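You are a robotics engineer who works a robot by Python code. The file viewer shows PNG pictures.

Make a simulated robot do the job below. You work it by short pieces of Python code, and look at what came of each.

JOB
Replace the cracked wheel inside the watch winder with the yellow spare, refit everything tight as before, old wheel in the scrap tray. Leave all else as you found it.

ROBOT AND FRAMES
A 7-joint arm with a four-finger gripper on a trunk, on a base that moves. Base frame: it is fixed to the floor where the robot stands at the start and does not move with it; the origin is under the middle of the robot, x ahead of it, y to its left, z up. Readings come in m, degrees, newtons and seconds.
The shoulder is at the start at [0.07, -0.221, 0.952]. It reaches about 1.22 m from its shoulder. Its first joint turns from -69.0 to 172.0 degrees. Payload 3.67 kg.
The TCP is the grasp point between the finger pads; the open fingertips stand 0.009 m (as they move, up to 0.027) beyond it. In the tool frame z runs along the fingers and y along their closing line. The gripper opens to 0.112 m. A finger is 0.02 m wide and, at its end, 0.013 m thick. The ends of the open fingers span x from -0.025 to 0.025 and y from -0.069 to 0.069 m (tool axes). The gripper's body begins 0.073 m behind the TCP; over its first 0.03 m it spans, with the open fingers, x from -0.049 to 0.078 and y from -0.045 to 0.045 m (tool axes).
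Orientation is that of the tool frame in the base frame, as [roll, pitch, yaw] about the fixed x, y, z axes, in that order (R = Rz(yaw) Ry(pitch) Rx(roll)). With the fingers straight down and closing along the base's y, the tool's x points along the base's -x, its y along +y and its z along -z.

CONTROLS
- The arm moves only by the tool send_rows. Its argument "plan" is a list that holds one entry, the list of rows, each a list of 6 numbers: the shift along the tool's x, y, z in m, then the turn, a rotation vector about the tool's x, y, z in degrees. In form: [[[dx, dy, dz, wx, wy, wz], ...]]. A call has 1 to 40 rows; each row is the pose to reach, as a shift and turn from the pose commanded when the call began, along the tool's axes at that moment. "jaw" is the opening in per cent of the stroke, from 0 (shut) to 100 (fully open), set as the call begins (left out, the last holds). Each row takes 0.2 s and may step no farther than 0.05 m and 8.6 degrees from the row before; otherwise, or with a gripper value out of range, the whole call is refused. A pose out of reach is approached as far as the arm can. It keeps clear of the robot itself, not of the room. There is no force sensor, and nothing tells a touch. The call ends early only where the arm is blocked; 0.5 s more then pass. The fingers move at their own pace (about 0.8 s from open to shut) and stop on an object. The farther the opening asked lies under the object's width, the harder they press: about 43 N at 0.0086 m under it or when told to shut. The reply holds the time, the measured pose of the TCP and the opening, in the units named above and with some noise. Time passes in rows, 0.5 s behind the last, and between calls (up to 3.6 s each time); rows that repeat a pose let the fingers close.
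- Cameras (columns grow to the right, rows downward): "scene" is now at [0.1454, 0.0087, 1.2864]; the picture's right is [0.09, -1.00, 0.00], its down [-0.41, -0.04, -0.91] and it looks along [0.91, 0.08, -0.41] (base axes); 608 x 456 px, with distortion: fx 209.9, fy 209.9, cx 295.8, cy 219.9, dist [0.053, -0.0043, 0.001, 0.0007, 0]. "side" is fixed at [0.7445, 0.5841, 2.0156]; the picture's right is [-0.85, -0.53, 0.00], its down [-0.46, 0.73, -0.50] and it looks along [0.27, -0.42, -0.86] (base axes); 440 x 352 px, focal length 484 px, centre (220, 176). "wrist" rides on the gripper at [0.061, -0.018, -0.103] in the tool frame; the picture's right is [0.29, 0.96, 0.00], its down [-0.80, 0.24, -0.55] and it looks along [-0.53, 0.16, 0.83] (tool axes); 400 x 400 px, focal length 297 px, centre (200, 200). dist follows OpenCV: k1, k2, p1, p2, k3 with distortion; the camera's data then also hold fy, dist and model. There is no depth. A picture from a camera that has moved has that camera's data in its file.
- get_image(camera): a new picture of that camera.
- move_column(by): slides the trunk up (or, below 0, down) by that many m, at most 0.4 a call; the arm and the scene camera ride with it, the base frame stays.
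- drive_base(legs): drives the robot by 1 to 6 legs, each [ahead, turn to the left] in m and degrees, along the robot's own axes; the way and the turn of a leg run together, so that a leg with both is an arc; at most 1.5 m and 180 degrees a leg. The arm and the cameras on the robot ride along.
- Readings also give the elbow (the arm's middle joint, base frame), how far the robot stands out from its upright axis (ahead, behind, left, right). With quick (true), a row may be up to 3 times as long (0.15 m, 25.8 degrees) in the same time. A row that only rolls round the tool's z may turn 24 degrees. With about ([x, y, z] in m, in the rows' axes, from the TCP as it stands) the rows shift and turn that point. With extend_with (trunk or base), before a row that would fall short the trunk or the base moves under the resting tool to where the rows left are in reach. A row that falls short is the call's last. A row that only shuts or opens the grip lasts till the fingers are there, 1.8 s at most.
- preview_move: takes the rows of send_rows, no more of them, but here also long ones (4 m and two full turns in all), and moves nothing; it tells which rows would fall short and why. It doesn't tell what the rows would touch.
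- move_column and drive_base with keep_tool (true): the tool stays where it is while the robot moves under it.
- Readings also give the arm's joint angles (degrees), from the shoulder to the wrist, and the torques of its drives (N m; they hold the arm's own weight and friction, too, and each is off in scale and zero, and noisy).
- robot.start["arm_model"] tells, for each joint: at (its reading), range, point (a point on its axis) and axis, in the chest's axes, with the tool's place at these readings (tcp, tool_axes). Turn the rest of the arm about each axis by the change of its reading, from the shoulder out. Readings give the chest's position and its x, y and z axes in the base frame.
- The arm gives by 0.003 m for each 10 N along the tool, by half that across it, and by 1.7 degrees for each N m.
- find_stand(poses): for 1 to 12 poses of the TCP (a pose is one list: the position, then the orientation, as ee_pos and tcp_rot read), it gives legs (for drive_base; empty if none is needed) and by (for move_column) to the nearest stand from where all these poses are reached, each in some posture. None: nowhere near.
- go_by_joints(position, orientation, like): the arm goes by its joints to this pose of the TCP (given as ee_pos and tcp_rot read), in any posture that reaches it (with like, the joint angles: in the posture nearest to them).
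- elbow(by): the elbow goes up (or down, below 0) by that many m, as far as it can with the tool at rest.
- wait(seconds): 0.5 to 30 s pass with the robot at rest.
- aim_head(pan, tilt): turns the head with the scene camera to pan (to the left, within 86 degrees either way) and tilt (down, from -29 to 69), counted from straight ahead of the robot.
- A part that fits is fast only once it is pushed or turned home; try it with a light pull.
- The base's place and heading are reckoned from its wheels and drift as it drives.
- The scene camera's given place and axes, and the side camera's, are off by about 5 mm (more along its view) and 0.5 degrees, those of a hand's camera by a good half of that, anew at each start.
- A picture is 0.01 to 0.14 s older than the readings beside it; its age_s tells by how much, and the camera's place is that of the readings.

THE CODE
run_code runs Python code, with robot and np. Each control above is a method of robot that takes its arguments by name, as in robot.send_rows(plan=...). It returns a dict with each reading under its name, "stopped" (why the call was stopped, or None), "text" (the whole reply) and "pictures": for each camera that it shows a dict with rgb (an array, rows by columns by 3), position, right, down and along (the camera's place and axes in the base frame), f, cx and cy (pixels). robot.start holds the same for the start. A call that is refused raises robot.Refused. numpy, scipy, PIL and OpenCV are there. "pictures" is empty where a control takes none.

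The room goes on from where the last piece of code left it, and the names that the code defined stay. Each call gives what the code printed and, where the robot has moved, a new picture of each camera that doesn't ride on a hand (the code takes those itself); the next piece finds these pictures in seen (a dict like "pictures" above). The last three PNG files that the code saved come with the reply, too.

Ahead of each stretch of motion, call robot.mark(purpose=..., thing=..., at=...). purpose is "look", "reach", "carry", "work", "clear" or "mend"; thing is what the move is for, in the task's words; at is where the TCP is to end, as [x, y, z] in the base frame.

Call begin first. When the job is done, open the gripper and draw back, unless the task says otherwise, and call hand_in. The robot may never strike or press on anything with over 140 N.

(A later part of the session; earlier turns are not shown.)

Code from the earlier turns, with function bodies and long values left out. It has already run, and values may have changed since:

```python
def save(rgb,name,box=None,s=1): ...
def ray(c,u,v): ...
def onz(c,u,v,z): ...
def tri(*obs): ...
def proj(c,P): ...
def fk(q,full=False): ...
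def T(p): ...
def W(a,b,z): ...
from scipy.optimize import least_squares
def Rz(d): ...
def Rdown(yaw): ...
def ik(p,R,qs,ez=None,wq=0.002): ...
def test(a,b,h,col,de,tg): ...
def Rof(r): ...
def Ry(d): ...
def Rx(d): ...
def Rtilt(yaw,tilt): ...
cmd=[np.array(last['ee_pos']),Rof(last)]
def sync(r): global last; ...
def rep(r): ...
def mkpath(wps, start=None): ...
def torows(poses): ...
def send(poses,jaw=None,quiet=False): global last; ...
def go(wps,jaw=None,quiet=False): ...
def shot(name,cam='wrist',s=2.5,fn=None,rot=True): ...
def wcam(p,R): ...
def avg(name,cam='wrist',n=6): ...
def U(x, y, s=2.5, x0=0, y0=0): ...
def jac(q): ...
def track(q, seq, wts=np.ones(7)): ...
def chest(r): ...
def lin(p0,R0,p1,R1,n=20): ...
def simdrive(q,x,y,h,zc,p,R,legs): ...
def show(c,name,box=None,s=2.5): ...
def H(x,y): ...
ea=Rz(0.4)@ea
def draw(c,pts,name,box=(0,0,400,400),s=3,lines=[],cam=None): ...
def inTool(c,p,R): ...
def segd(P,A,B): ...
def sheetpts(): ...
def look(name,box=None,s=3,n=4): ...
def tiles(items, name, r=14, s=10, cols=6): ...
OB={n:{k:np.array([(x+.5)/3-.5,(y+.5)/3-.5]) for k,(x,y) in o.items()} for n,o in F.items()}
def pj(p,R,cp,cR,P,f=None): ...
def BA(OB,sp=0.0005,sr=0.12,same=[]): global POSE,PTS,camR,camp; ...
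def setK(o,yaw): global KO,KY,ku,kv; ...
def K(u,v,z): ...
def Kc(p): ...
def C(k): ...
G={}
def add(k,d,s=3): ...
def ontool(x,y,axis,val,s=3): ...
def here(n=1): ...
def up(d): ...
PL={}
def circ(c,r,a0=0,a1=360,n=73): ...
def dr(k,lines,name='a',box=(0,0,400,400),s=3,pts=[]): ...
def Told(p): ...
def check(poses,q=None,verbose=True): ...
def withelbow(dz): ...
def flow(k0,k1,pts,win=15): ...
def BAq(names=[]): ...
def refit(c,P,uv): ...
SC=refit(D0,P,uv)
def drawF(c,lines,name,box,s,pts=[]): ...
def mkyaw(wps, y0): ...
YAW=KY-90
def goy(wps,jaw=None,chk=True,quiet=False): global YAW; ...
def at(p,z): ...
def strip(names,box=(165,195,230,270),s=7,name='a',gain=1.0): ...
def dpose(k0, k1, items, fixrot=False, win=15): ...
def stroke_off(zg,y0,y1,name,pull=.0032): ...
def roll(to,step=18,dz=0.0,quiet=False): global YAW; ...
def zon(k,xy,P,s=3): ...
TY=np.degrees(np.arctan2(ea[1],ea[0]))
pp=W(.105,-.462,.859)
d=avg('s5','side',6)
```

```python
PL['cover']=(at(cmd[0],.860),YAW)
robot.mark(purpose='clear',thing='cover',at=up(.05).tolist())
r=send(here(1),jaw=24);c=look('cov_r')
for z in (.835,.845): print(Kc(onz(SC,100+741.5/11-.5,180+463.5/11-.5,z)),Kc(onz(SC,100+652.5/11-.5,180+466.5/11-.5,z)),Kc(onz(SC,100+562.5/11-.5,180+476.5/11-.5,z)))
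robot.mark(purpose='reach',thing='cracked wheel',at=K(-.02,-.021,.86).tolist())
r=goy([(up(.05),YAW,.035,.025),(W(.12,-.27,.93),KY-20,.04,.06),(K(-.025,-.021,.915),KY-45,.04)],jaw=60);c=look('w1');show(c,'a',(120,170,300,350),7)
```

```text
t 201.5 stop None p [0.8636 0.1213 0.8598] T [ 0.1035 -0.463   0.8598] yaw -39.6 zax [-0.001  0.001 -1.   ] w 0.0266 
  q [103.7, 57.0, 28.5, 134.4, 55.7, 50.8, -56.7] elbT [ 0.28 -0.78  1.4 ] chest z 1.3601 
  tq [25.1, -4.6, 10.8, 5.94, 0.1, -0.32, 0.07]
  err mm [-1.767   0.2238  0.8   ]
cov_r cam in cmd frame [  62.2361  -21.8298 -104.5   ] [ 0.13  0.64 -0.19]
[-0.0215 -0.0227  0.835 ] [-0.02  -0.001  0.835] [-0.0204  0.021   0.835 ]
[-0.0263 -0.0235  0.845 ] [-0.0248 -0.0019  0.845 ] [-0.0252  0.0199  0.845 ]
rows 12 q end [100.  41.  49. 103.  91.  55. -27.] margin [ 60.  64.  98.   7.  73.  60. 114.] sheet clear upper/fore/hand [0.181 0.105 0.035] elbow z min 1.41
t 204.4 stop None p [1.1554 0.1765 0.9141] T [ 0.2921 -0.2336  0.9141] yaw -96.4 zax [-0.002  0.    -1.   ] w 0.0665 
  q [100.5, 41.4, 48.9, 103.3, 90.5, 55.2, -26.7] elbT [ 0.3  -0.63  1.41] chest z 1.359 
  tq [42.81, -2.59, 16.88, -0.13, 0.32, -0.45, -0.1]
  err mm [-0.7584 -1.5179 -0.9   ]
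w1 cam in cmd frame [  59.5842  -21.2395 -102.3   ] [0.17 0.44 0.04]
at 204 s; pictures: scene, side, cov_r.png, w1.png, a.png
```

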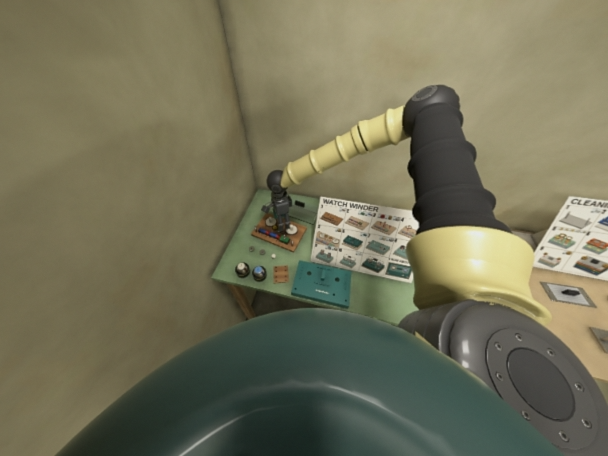

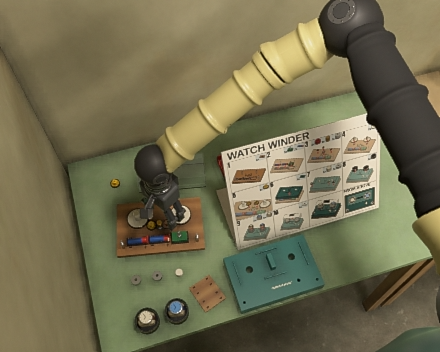

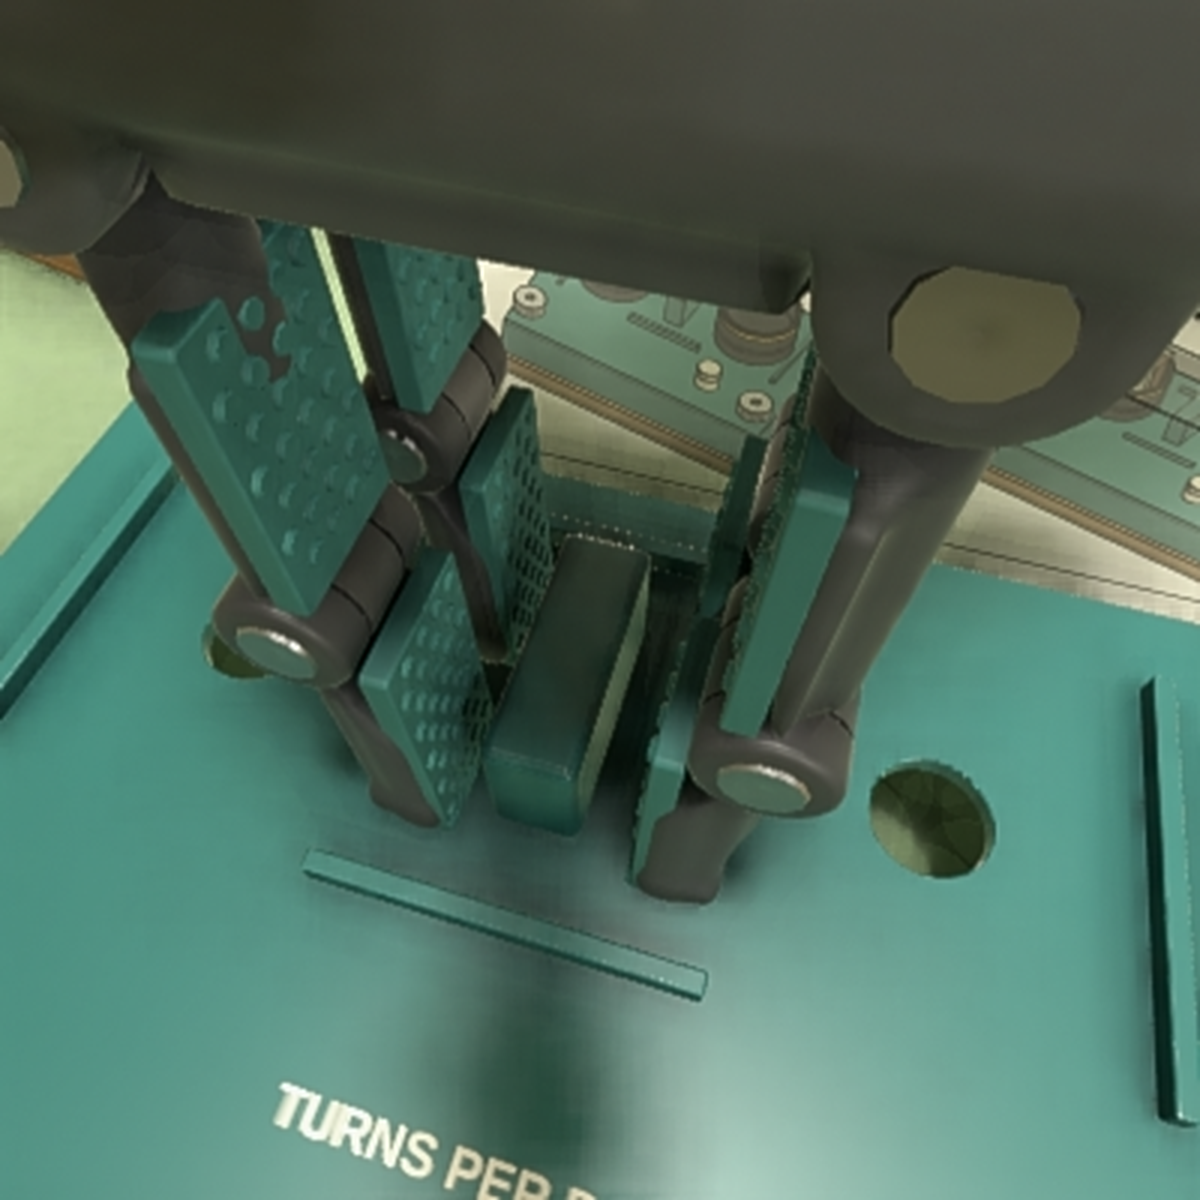

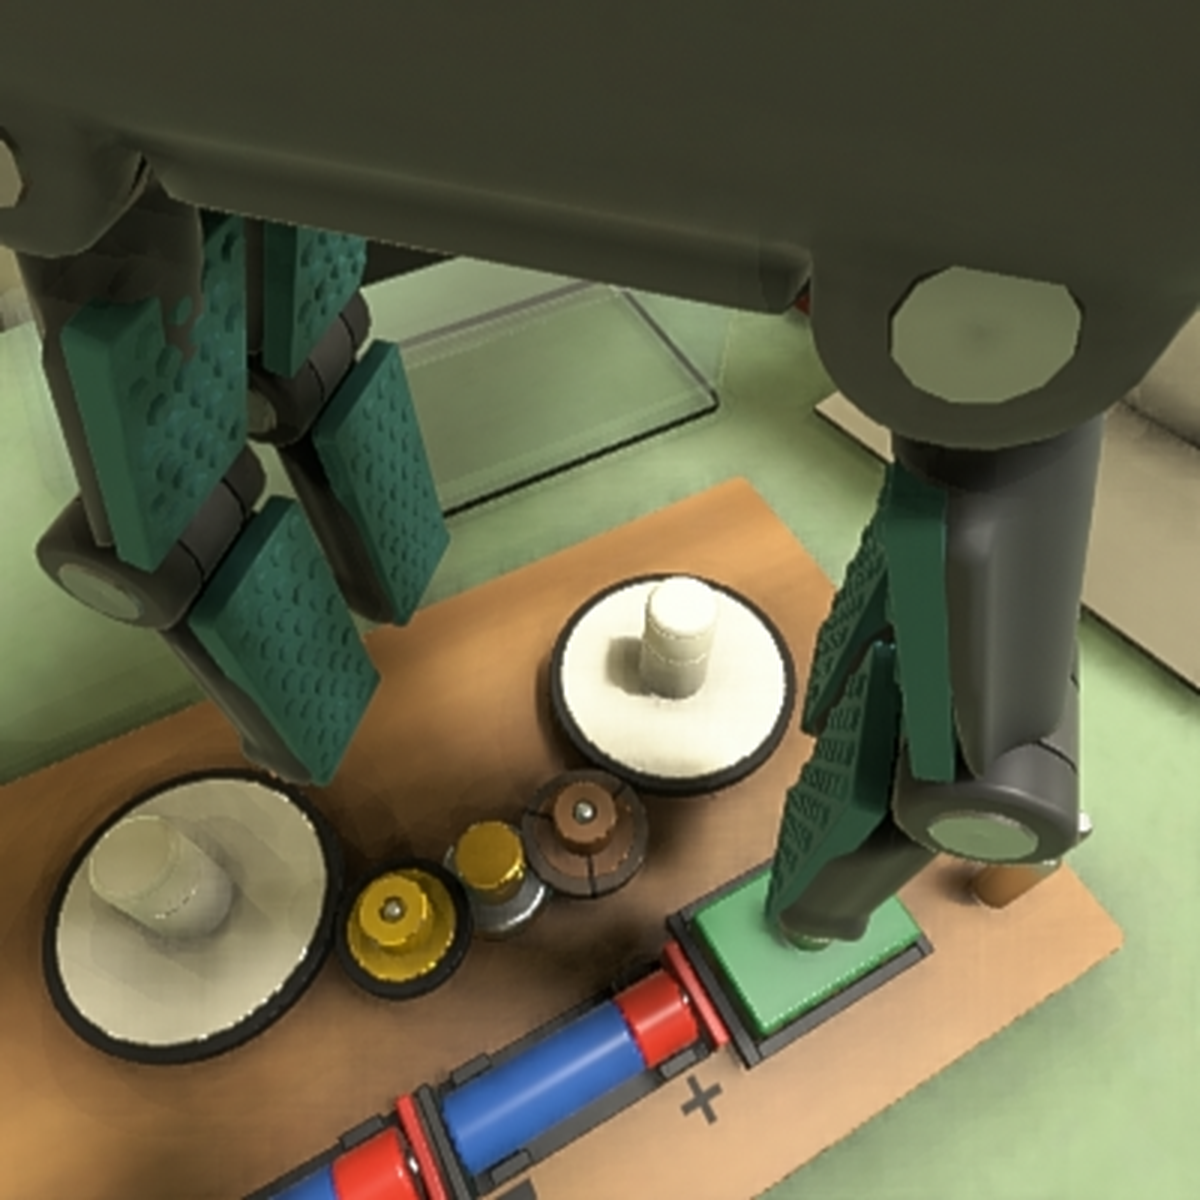

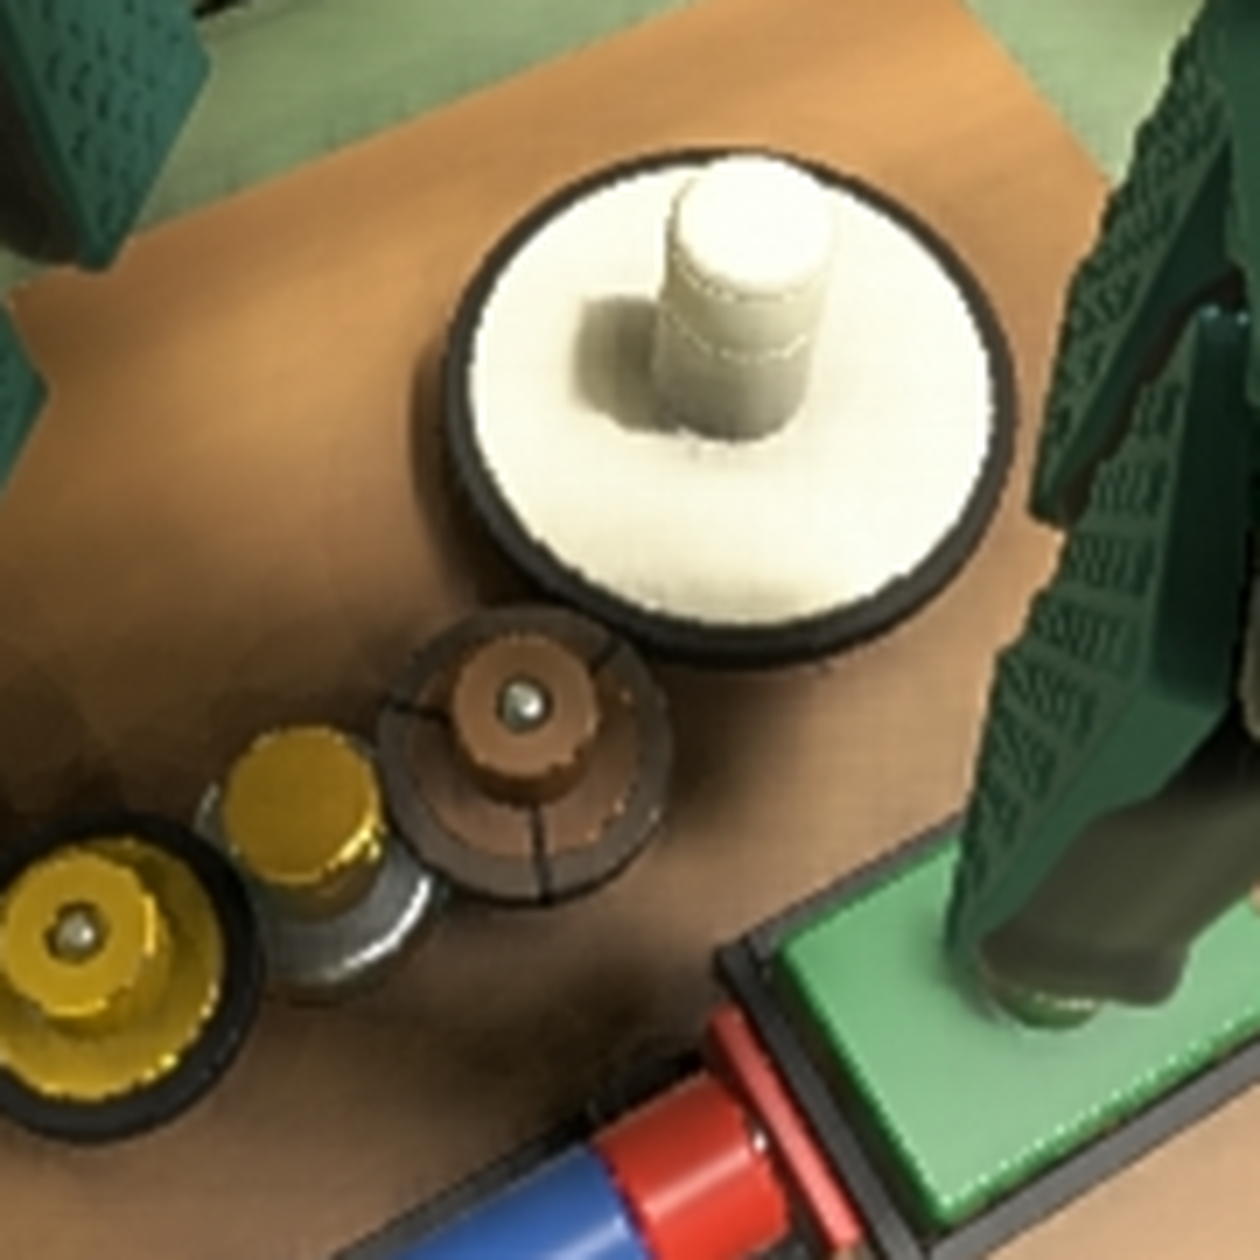

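```python
def Z7(x,y): return U(x,y,7,120,170)
def S5(x,y): return (100+(x+.5)/11-.5,180+(y+.5)/11-.5)
c=C('w1')
for n,a,b in [('old hub',(524,704),(741,463)),('pinion',(302,802),(652,466)),('yel hub',(76,932),(562,476)),('shaftR',(755,212),(876,319))]:
    p,e=tri((c,*Z7(*a)),(SC,*S5(*b)));print(n,Kc(p),e)
def fitc(c,pts,z):
    P=np.array([Kc(onz(c,*p,z))[:2] for p in pts]);s=least_squares(lambda a:np.linalg.norm(P-a[:2],axis=1)-a[2],[*P.mean(0),.01]);return s.x
for z in (.828,.832,.836,.84):
    print(z,'hub',fitc(c,[Z7(*p) for p in [(452,705),(599,705),(525,636),(525,776)]],z),'disc',fitc(c,[Z7(*p) for p in [(378,745),(672,750),(525,604),(540,880)]],z),'pinion',fitc(c,[Z7(*p) for p in [(224,810),(378,795),(305,725),(295,882)]],z),'white',fitc(c,[Z7(*p) for p in [(470,380),(995,410),(730,628),(560,560),(900,575),(600,205)]],z))
print('batt',[Kc(onz(c,*U(x,y,3),.83)) for x,y in [(671,945),(720,1045),(690,920),(610,1003)]])
```

```text
old hub [-0.0203 -0.0223  0.8317] [0.0003, 0.0003]
pinion [-0.0188 -0.0004  0.8316] [0.0005, 0.0005]
yel hub [-0.0231  0.021   0.8402] [0.0006, 0.0006]
shaftR [ 0.0027 -0.0591  0.8579] [0.0001, 0.0001]
0.828 hub [-0.0194 -0.0229  0.007 ] disc [-0.0222 -0.0213  0.0137] pinion [-0.0179 -0.0002  0.0073] white [ 0.0011 -0.0581  0.027 ]
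0.832 hub [-0.0208 -0.0222  0.0068] disc [-0.0235 -0.0207  0.0134] pinion [-0.0192  0.      0.0071] white [-0.0007 -0.0567  0.0264]
0.836 hub [-0.0221 -0.0216  0.0067] disc [-0.0248 -0.0201  0.0131] pinion [-0.0206  0.0002  0.0069] white [-0.0025 -0.0553  0.0258]
0.84 hub [-0.0235 -0.0209  0.0065] disc [-0.0261 -0.0195  0.0128] pinion [-0.022   0.0004  0.0068] white [-0.0042 -0.0539  0.0253]
batt [array([-0.0532, -0.0248,  0.83  ]), array([-0.0733, -0.0237,  0.83  ]), array([-0.0508, -0.0308,  0.83  ]), array([-0.0569, -0.0087,  0.83  ])]
at 204 s; pictures: none, as the robot has not moved
```

```python
WY=KY-90-19
dW=Rz(WY)@np.array([1.,0,0])
hub=K(-.0225,-.0213,.838)
robot.mark(purpose='reach',thing='cracked wheel',at=at(hub+.016*dW,.857).tolist())
r=goy([(at(hub+.016*dW,.903),WY,.03)]);c=look('w2');show(c,'a',(120,170,300,350),7)
```

```text
rows 9 q end [100.  42.  48. 104.  89.  54.  38.] margin [ 69.  64.  98.  40.  74.  60. 134.] sheet clear upper/fore/hand [0.185 0.089 0.087] elbow z min 1.40
t 206.6 stop None p [1.1409 0.1703 0.9018] T [ 0.285  -0.2476  0.9018] yaw -160.4 zax [ 0.     0.004 -1.   ] w 0.0665 
  q [99.6, 42.7, 48.7, 104.6, 88.3, 54.5, 38.4] elbT [ 0.3  -0.64  1.4 ] chest z 1.3594 
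  tq [41.5, -1.65, 16.56, 0.5, 0.14, -0.48, 0.07]
  err mm [-1.5098 -0.2113 -1.2   ]
w2 cam in cmd frame [  57.5162  -16.9844 -102.3   ] [0.21 0.62 0.26]
at 207 s; pictures: scene, side, w2.png, a.png
```

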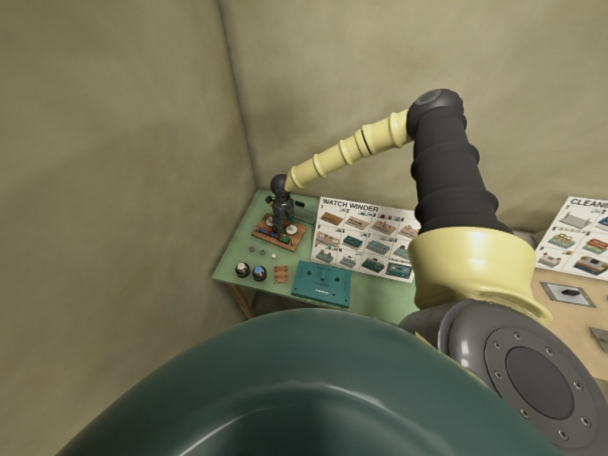

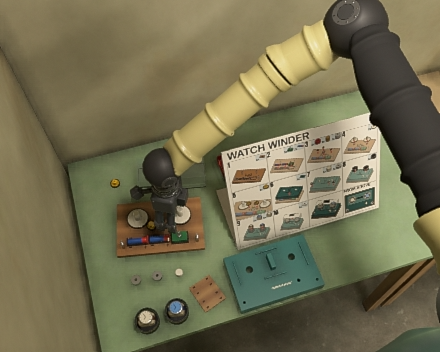

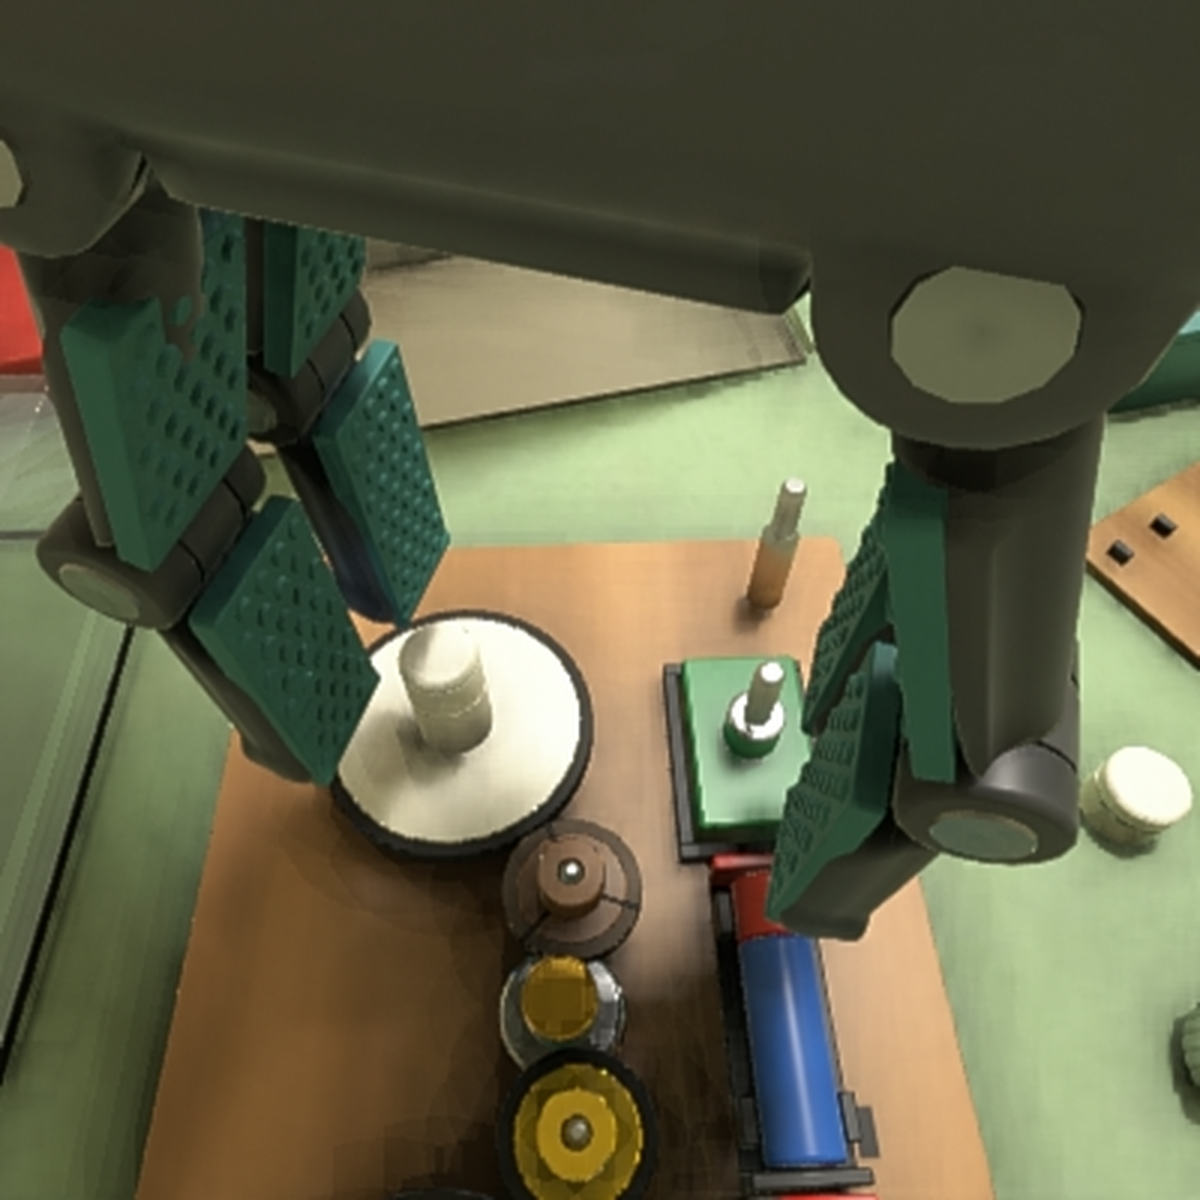

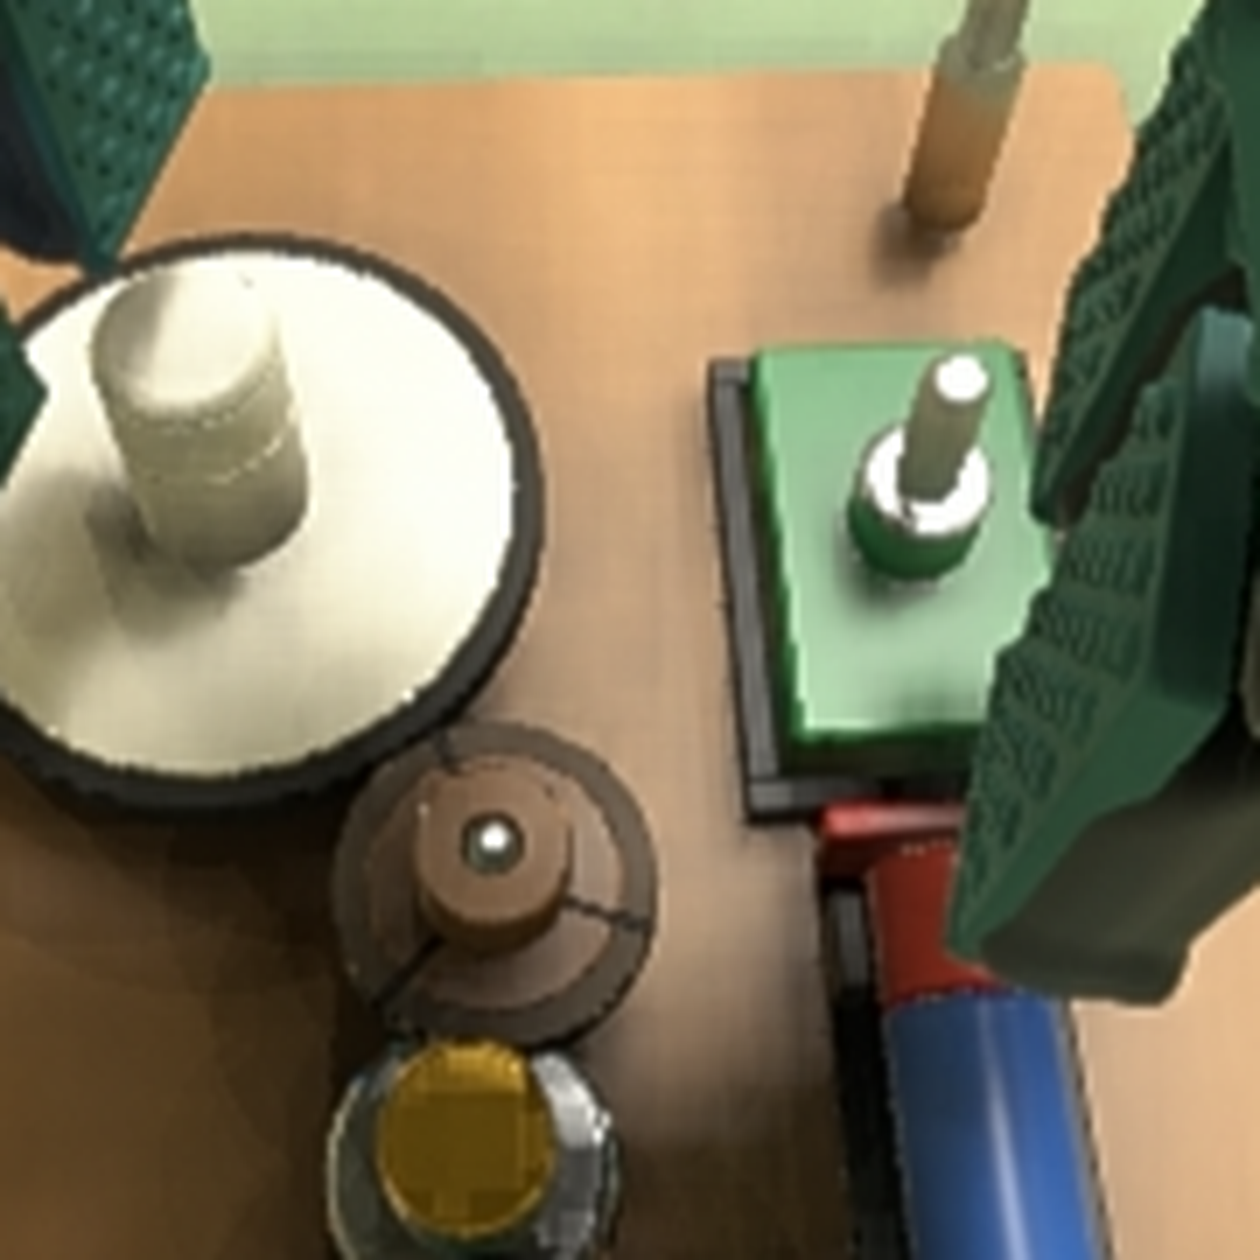

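```python
def add7(k,d,x0=120,y0=170,s=7):
    for n,(x,y) in d.items(): OB.setdefault(n,{})[k]=np.array([x0+(x+.5)/s-.5,y0+(y+.5)/s-.5])
add7('w1',dict(old=(524,704),pin=(302,802),yh=(76,932),shR=(755,212),gBL=(778,950),fBL=(718,950),term=(724,1012)))
add7('w2',dict(old=(493,845),pin=(465,1140),shR=(185,340),gBL=(795,735),fBL=(750,812),term=(827,820),ksh=(962,377)))
add('w2',dict(yh=(576,1132),stR=(794,487)))
add('nutR_1',dict(ksh=(843,901)));add('nutR_2',dict(ksh=(646,469),shR=(995,487)));add('nutR_u',dict(shR=(992,652)))
add('v9',dict(stR=(589,771)))
BAq(['w1','w2','old','pin','yh','shR','gBL','fBL','term','ksh','stR'])
c=C('w2')
print('bush',[zon('w2',(360+x*3/7,510+y*3/7),PTS['ksh']) for x,y in [(926,478),(913,525)]])
h=PTS['old']
dr('w2',[circ(h,.0067),circ(at(h,.832),.0134),circ(at(h,.832),.0067),circ(PTS['pin'],.007),circ(PTS['shR'],.0075),circ(at(PTS['shR'],.832),.0264),circ(at(PTS['ksh'],.84),.006)],'a',(120,170,300,350),7)
```

```text
cost 46.77093419114621 n 376 cam [ 1.9784 -2.7932 -1.0686] [-0.0881 -0.3306 -0.0503] fing [ 0.2186  0.0149 -0.0343]
w1 [-0.74 -0.02 -0.5 ] [0.   0.05 0.02]
w2 [0.24 0.29 0.39] [ 0.02 -0.03 -0.04]
old [ 0.2926 -0.2325  0.8398] [0.1, 0.1]
pin [ 0.2996 -0.2124  0.8352] [0.3, 0.3]
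yh [ 0.3012 -0.1911  0.8402] [0.3, 0.2]
shR [ 0.309  -0.2736  0.8593] [1.3, 0.7, 0.0, 0.2]
gBL [ 0.264  -0.2384  0.829 ] [0.7, 0.7]
fBL [ 0.2685 -0.2356  0.8208] [0.1, 0.1]
term [ 0.2633 -0.2312  0.8275] [0.3, 0.3]
ksh [ 0.2479 -0.2545  0.8593] [0.0, 0.0, 0.0]
stR [ 0.2269 -0.2973  0.859 ] [0.1, 0.1]
old K [-0.024  -0.0214  0.8398]
pin K [-0.0213 -0.0003  0.8352]
yh K [-0.0239  0.0209  0.8402]
shR K [ 0.0003 -0.0583  0.8593]
gBL K [-0.0509 -0.0329  0.829 ]
fBL K [-0.047  -0.0293  0.8208]
term K [-0.053  -0.026   0.8275]
ksh K [-0.0635 -0.0519  0.8593]
stR K [-0.0754 -0.0981  0.859 ]
bush [np.float64(0.8409249161876279), np.float64(0.8314568397513973)]
at 207 s; pictures: a.png
```

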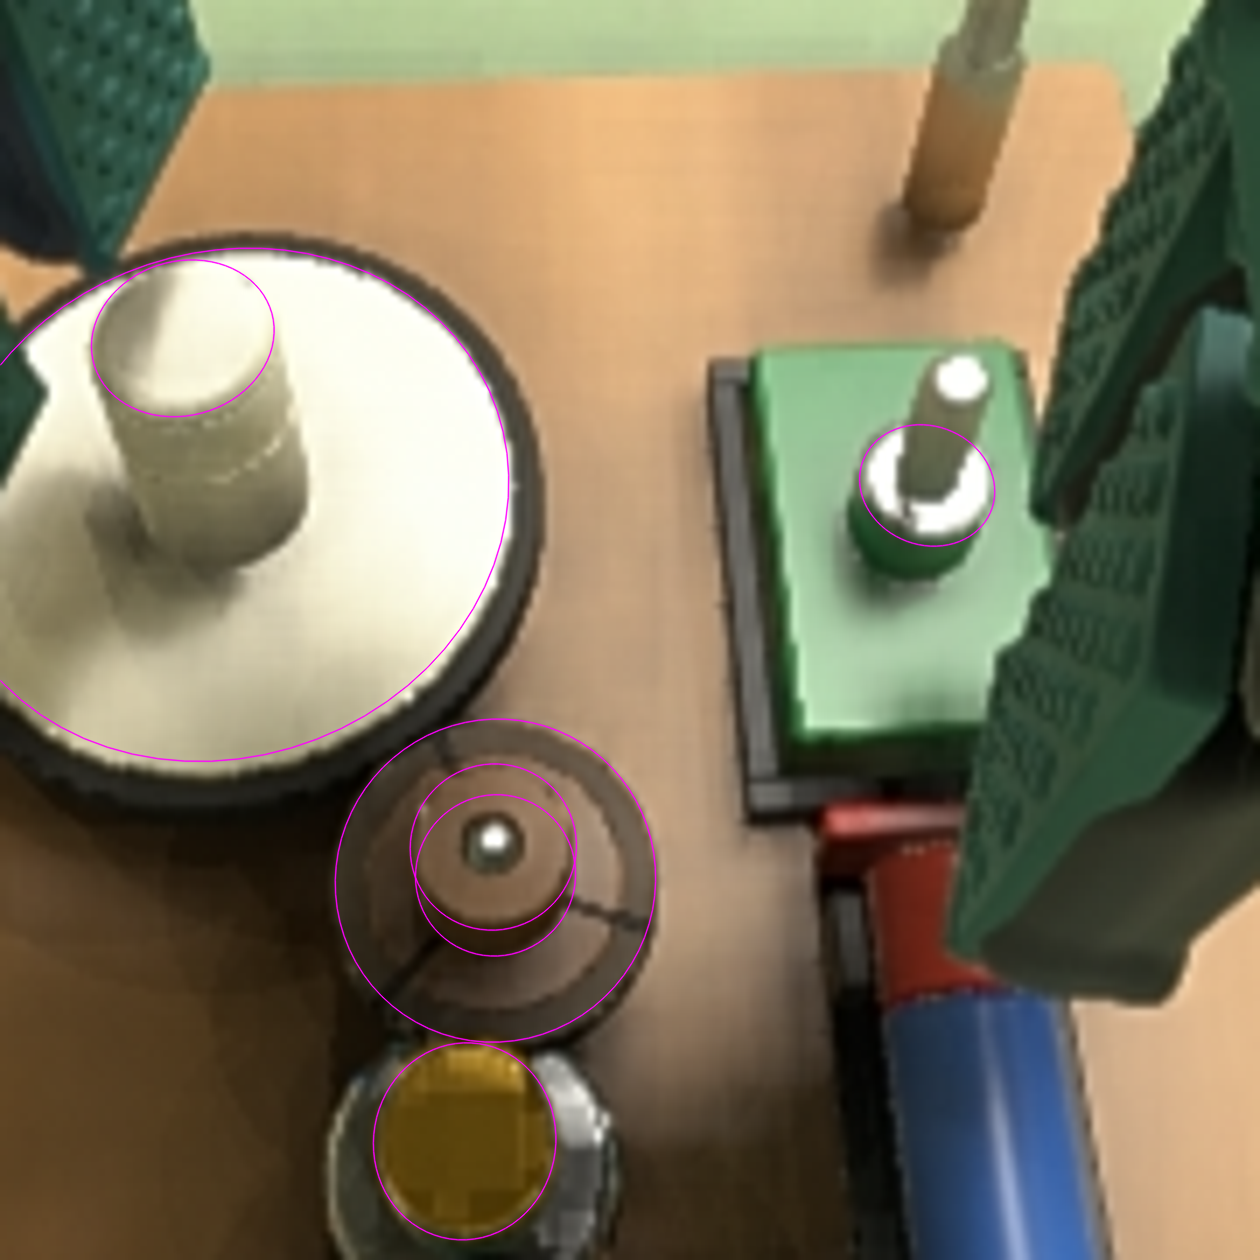

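```python
print('left finger outline (w=.014)');
for xy in [(330,665),(268,630),(300,675),(372,703),(395,750),(412,785),(410,806),(445,830),(487,838)]: print(xy,ontool(*xy,0,.025))
def rectd(p,a0,a1,c0,c1): return np.hypot(max(a0-p[0],0,p[0]-a1),max(c0-abs(p[1]),0,abs(p[1])-c1))
ob={'white':(PTS['shR'],.0075),'bush':(PTS['ksh'],.006),'pinion':(PTS['pin'],.0067)}
for th in (12,14,15,16,18):
  for x0 in (.014,.016):
    d=Rz(KY-90-th)@np.array([1.,0,0]);n=np.array([-d[1],d[0],0]);w=.0175
    print(th,x0,{k:round(1000*(min(rectd(((p-h)@d,(p-h)@n),a,a+.02,w/2,w/2+.013) for a in(x0-.025,x0+.005))-r_),1) for k,(p,r_) in ob.items()})
```

```text
left finger outline (w=.014)
(330, 665) [ 0.025   0.021  -0.0197]
(268, 630) [ 0.025  0.027 -0.024]
(300, 675) [ 0.025   0.0261 -0.0148]
(372, 703) [ 0.025   0.0176 -0.0126]
(395, 750) [0.025  0.0173 0.    ]
(412, 785) [0.025  0.0171 0.0113]
(410, 806) [0.025  0.0191 0.0206]
(445, 830) [0.025  0.0146 0.0271]
(487, 838) [0.025  0.0076 0.0248]
12 0.014 {'white': np.float64(2.2), 'bush': np.float64(4.4), 'pinion': np.float64(5.7)}
12 0.016 {'white': np.float64(2.2), 'bush': np.float64(4.4), 'pinion': np.float64(7.4)}
14 0.014 {'white': np.float64(3.3), 'bush': np.float64(3.1), 'pinion': np.float64(5.2)}
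14 0.016 {'white': np.float64(3.3), 'bush': np.float64(3.1), 'pinion': np.float64(7.0)}
15 0.014 {'white': np.float64(3.8), 'bush': np.float64(2.4), 'pinion': np.float64(5.0)}
15 0.016 {'white': np.float64(3.8), 'bush': np.float64(2.4), 'pinion': np.float64(6.8)}
16 0.014 {'white': np.float64(4.3), 'bush': np.float64(1.8), 'pinion': np.float64(4.8)}
16 0.016 {'white': np.float64(4.3), 'bush': np.float64(1.7), 'pinion': np.float64(6.6)}
18 0.014 {'white': np.float64(5.3), 'bush': np.float64(0.7), 'pinion': np.float64(4.3)}
18 0.016 {'white': np.float64(5.3), 'bush': np.float64(0.3), 'pinion': np.float64(6.2)}
at 207 s; pictures: none, as the robot has not moved
```

```python
WY=KY-90-14;dW=Rz(WY)@np.array([1.,0,0]);hub=PTS['old'].copy()
gp=at(hub+.015*dW,.8575)
robot.mark(purpose='reach',thing='cracked wheel',at=gp.tolist())
r=goy([(at(gp,.888),WY,.006)],jaw=16,chk=False);c=look('w3')
def fingers(p,R,w,dz=0):
    L=[]
    for sx in(1,-1):
        for sy in(1,-1):
            q=np.array([[.005,w/2],[.025,w/2],[.025,w/2+.013],[.005,w/2+.013],[.005,w/2]])*[sx,sy]
            L.append(p+np.c_[q,np.full(5,.0245+dz)]@R.T)
    return L
dr('w3',[circ(hub,.0065),circ(PTS['pin'],.0067),circ(PTS['shR'],.0075),circ(at(PTS['ksh'],.84),.006),circ(PTS['yh'],.0065)]+fingers(gp,Rdown(WY),.0175),'a',(110,170,290,390),6)
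```

```text
t 207.7 stop None p [1.1425 0.1694 0.886 ] T [ 0.2868 -0.2473  0.886 ] yaw -155.4 zax [-0.002  0.001 -1.   ] w 0.0183 
  q [98.4, 41.9, 48.3, 103.5, 88.0, 53.7, 33.3] elbT [ 0.3  -0.64  1.4 ] chest z 1.3594 
  tq [41.96, -2.41, 16.81, -0.19, 0.25, -0.37, 0.06]
  err mm [-0.3411 -1.407  -2.    ]
w3 cam in cmd frame [  58.4293  -18.6697 -102.5   ] [0.09 0.25 0.01]
at 208 s; pictures: scene, side, w3.png, a.png
```

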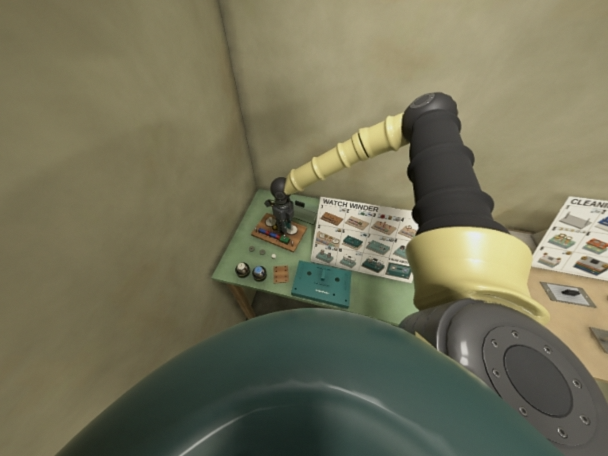

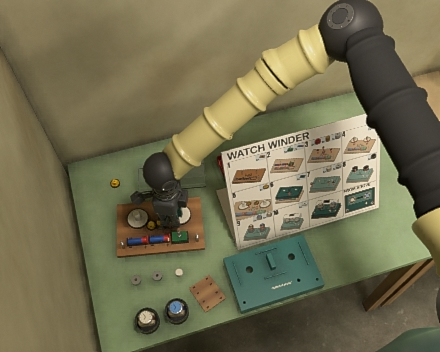

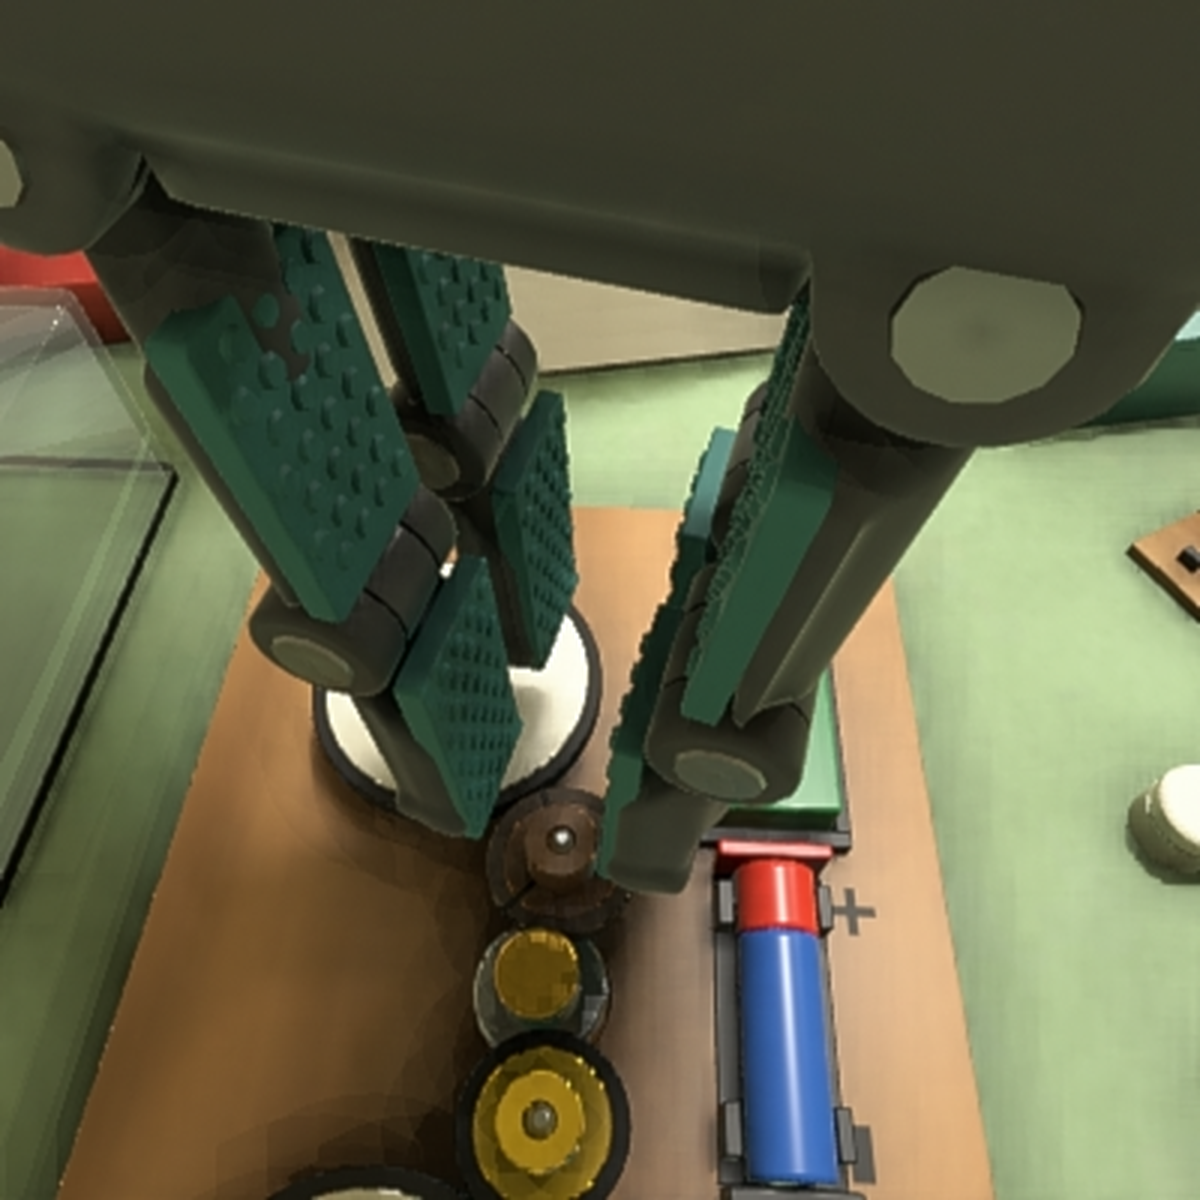

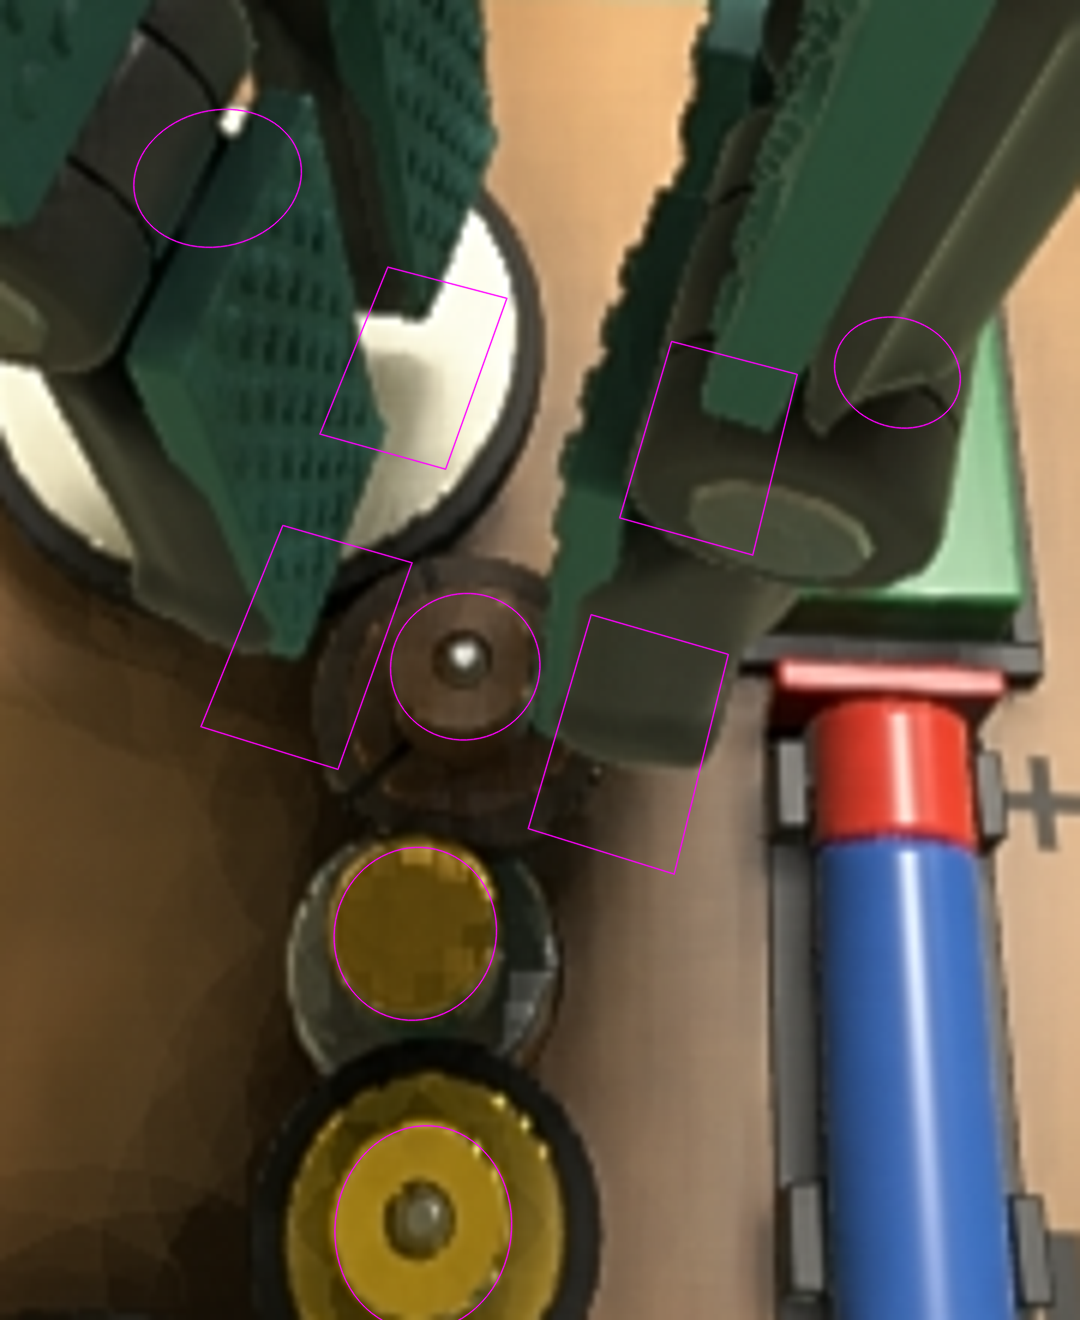

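```python
r=goy([(at(gp,.868),WY,.01),(gp,WY,.005)],chk=False);c=look('old_0',(120,170,280,370),6)
print(ontool(0,0,0,0) if 0 else '')
r=send(here(1),jaw=6);c=look('old_g',(120,170,280,370),6)
robot.mark(purpose='work',thing='cracked wheel: lift off its pin',at=up(.02).tolist())
r=go([(up(.006),cmd[1],.003)]);c=look('old_l',(120,170,280,370),6)
```

```text
t 209.1 stop None p [1.1433 0.1709 0.8576] T [ 0.2864 -0.2456  0.8576] yaw -155.4 zax [-0.002  0.001 -1.   ] w 0.0177 
  q [96.1, 40.8, 47.7, 101.7, 86.8, 51.7, 33.5] elbT [ 0.3  -0.62  1.38] chest z 1.3595 
  tq [40.43, -0.67, 15.19, 0.31, 0.12, -0.38, 0.02]
  err mm [0.4589 0.093  0.1   ]
old_0 cam in cmd frame [  59.3463  -18.03   -103.1   ] [ 0.14  0.37 -0.04]

t 210.1 stop None p [1.1429 0.1708 0.8574] T [ 0.2862 -0.246   0.8574] yaw -155.4 zax [-0.002  0.001 -1.   ] w 0.0127 
  q [96.1, 40.8, 47.7, 101.7, 86.8, 51.7, 33.6] elbT [ 0.3  -0.62  1.38] chest z 1.3594 
  tq [41.51, -1.98, 16.51, 0.67, 0.26, -0.52, -0.08]
  err mm [ 0.0589 -0.007  -0.1   ]
old_g cam in cmd frame [  58.9903  -17.973  -102.9   ] [ 0.19  0.37 -0.01]
t 211.0 stop None p [1.1414 0.1705 0.8623] T [ 0.2852 -0.2472  0.8623] yaw -155.4 zax [-0.002  0.001 -1.   ] w 0.0127 
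  q [96.6, 41.0, 47.7, 102.2, 87.0, 52.0, 33.7] elbT [ 0.3  -0.62  1.38] chest z 1.3594 
  tq [42.65, -1.29, 17.02, 1.56, 0.5, -0.65, -0.07]
  err mm [-1.4411 -0.307  -1.2   ]
old_l cam in cmd frame [  57.506   -16.8927 -103.4   ] [0.23 0.34 0.03]
at 211 s; pictures: scene, side, old_0.png, old_g.png, old_l.png
```

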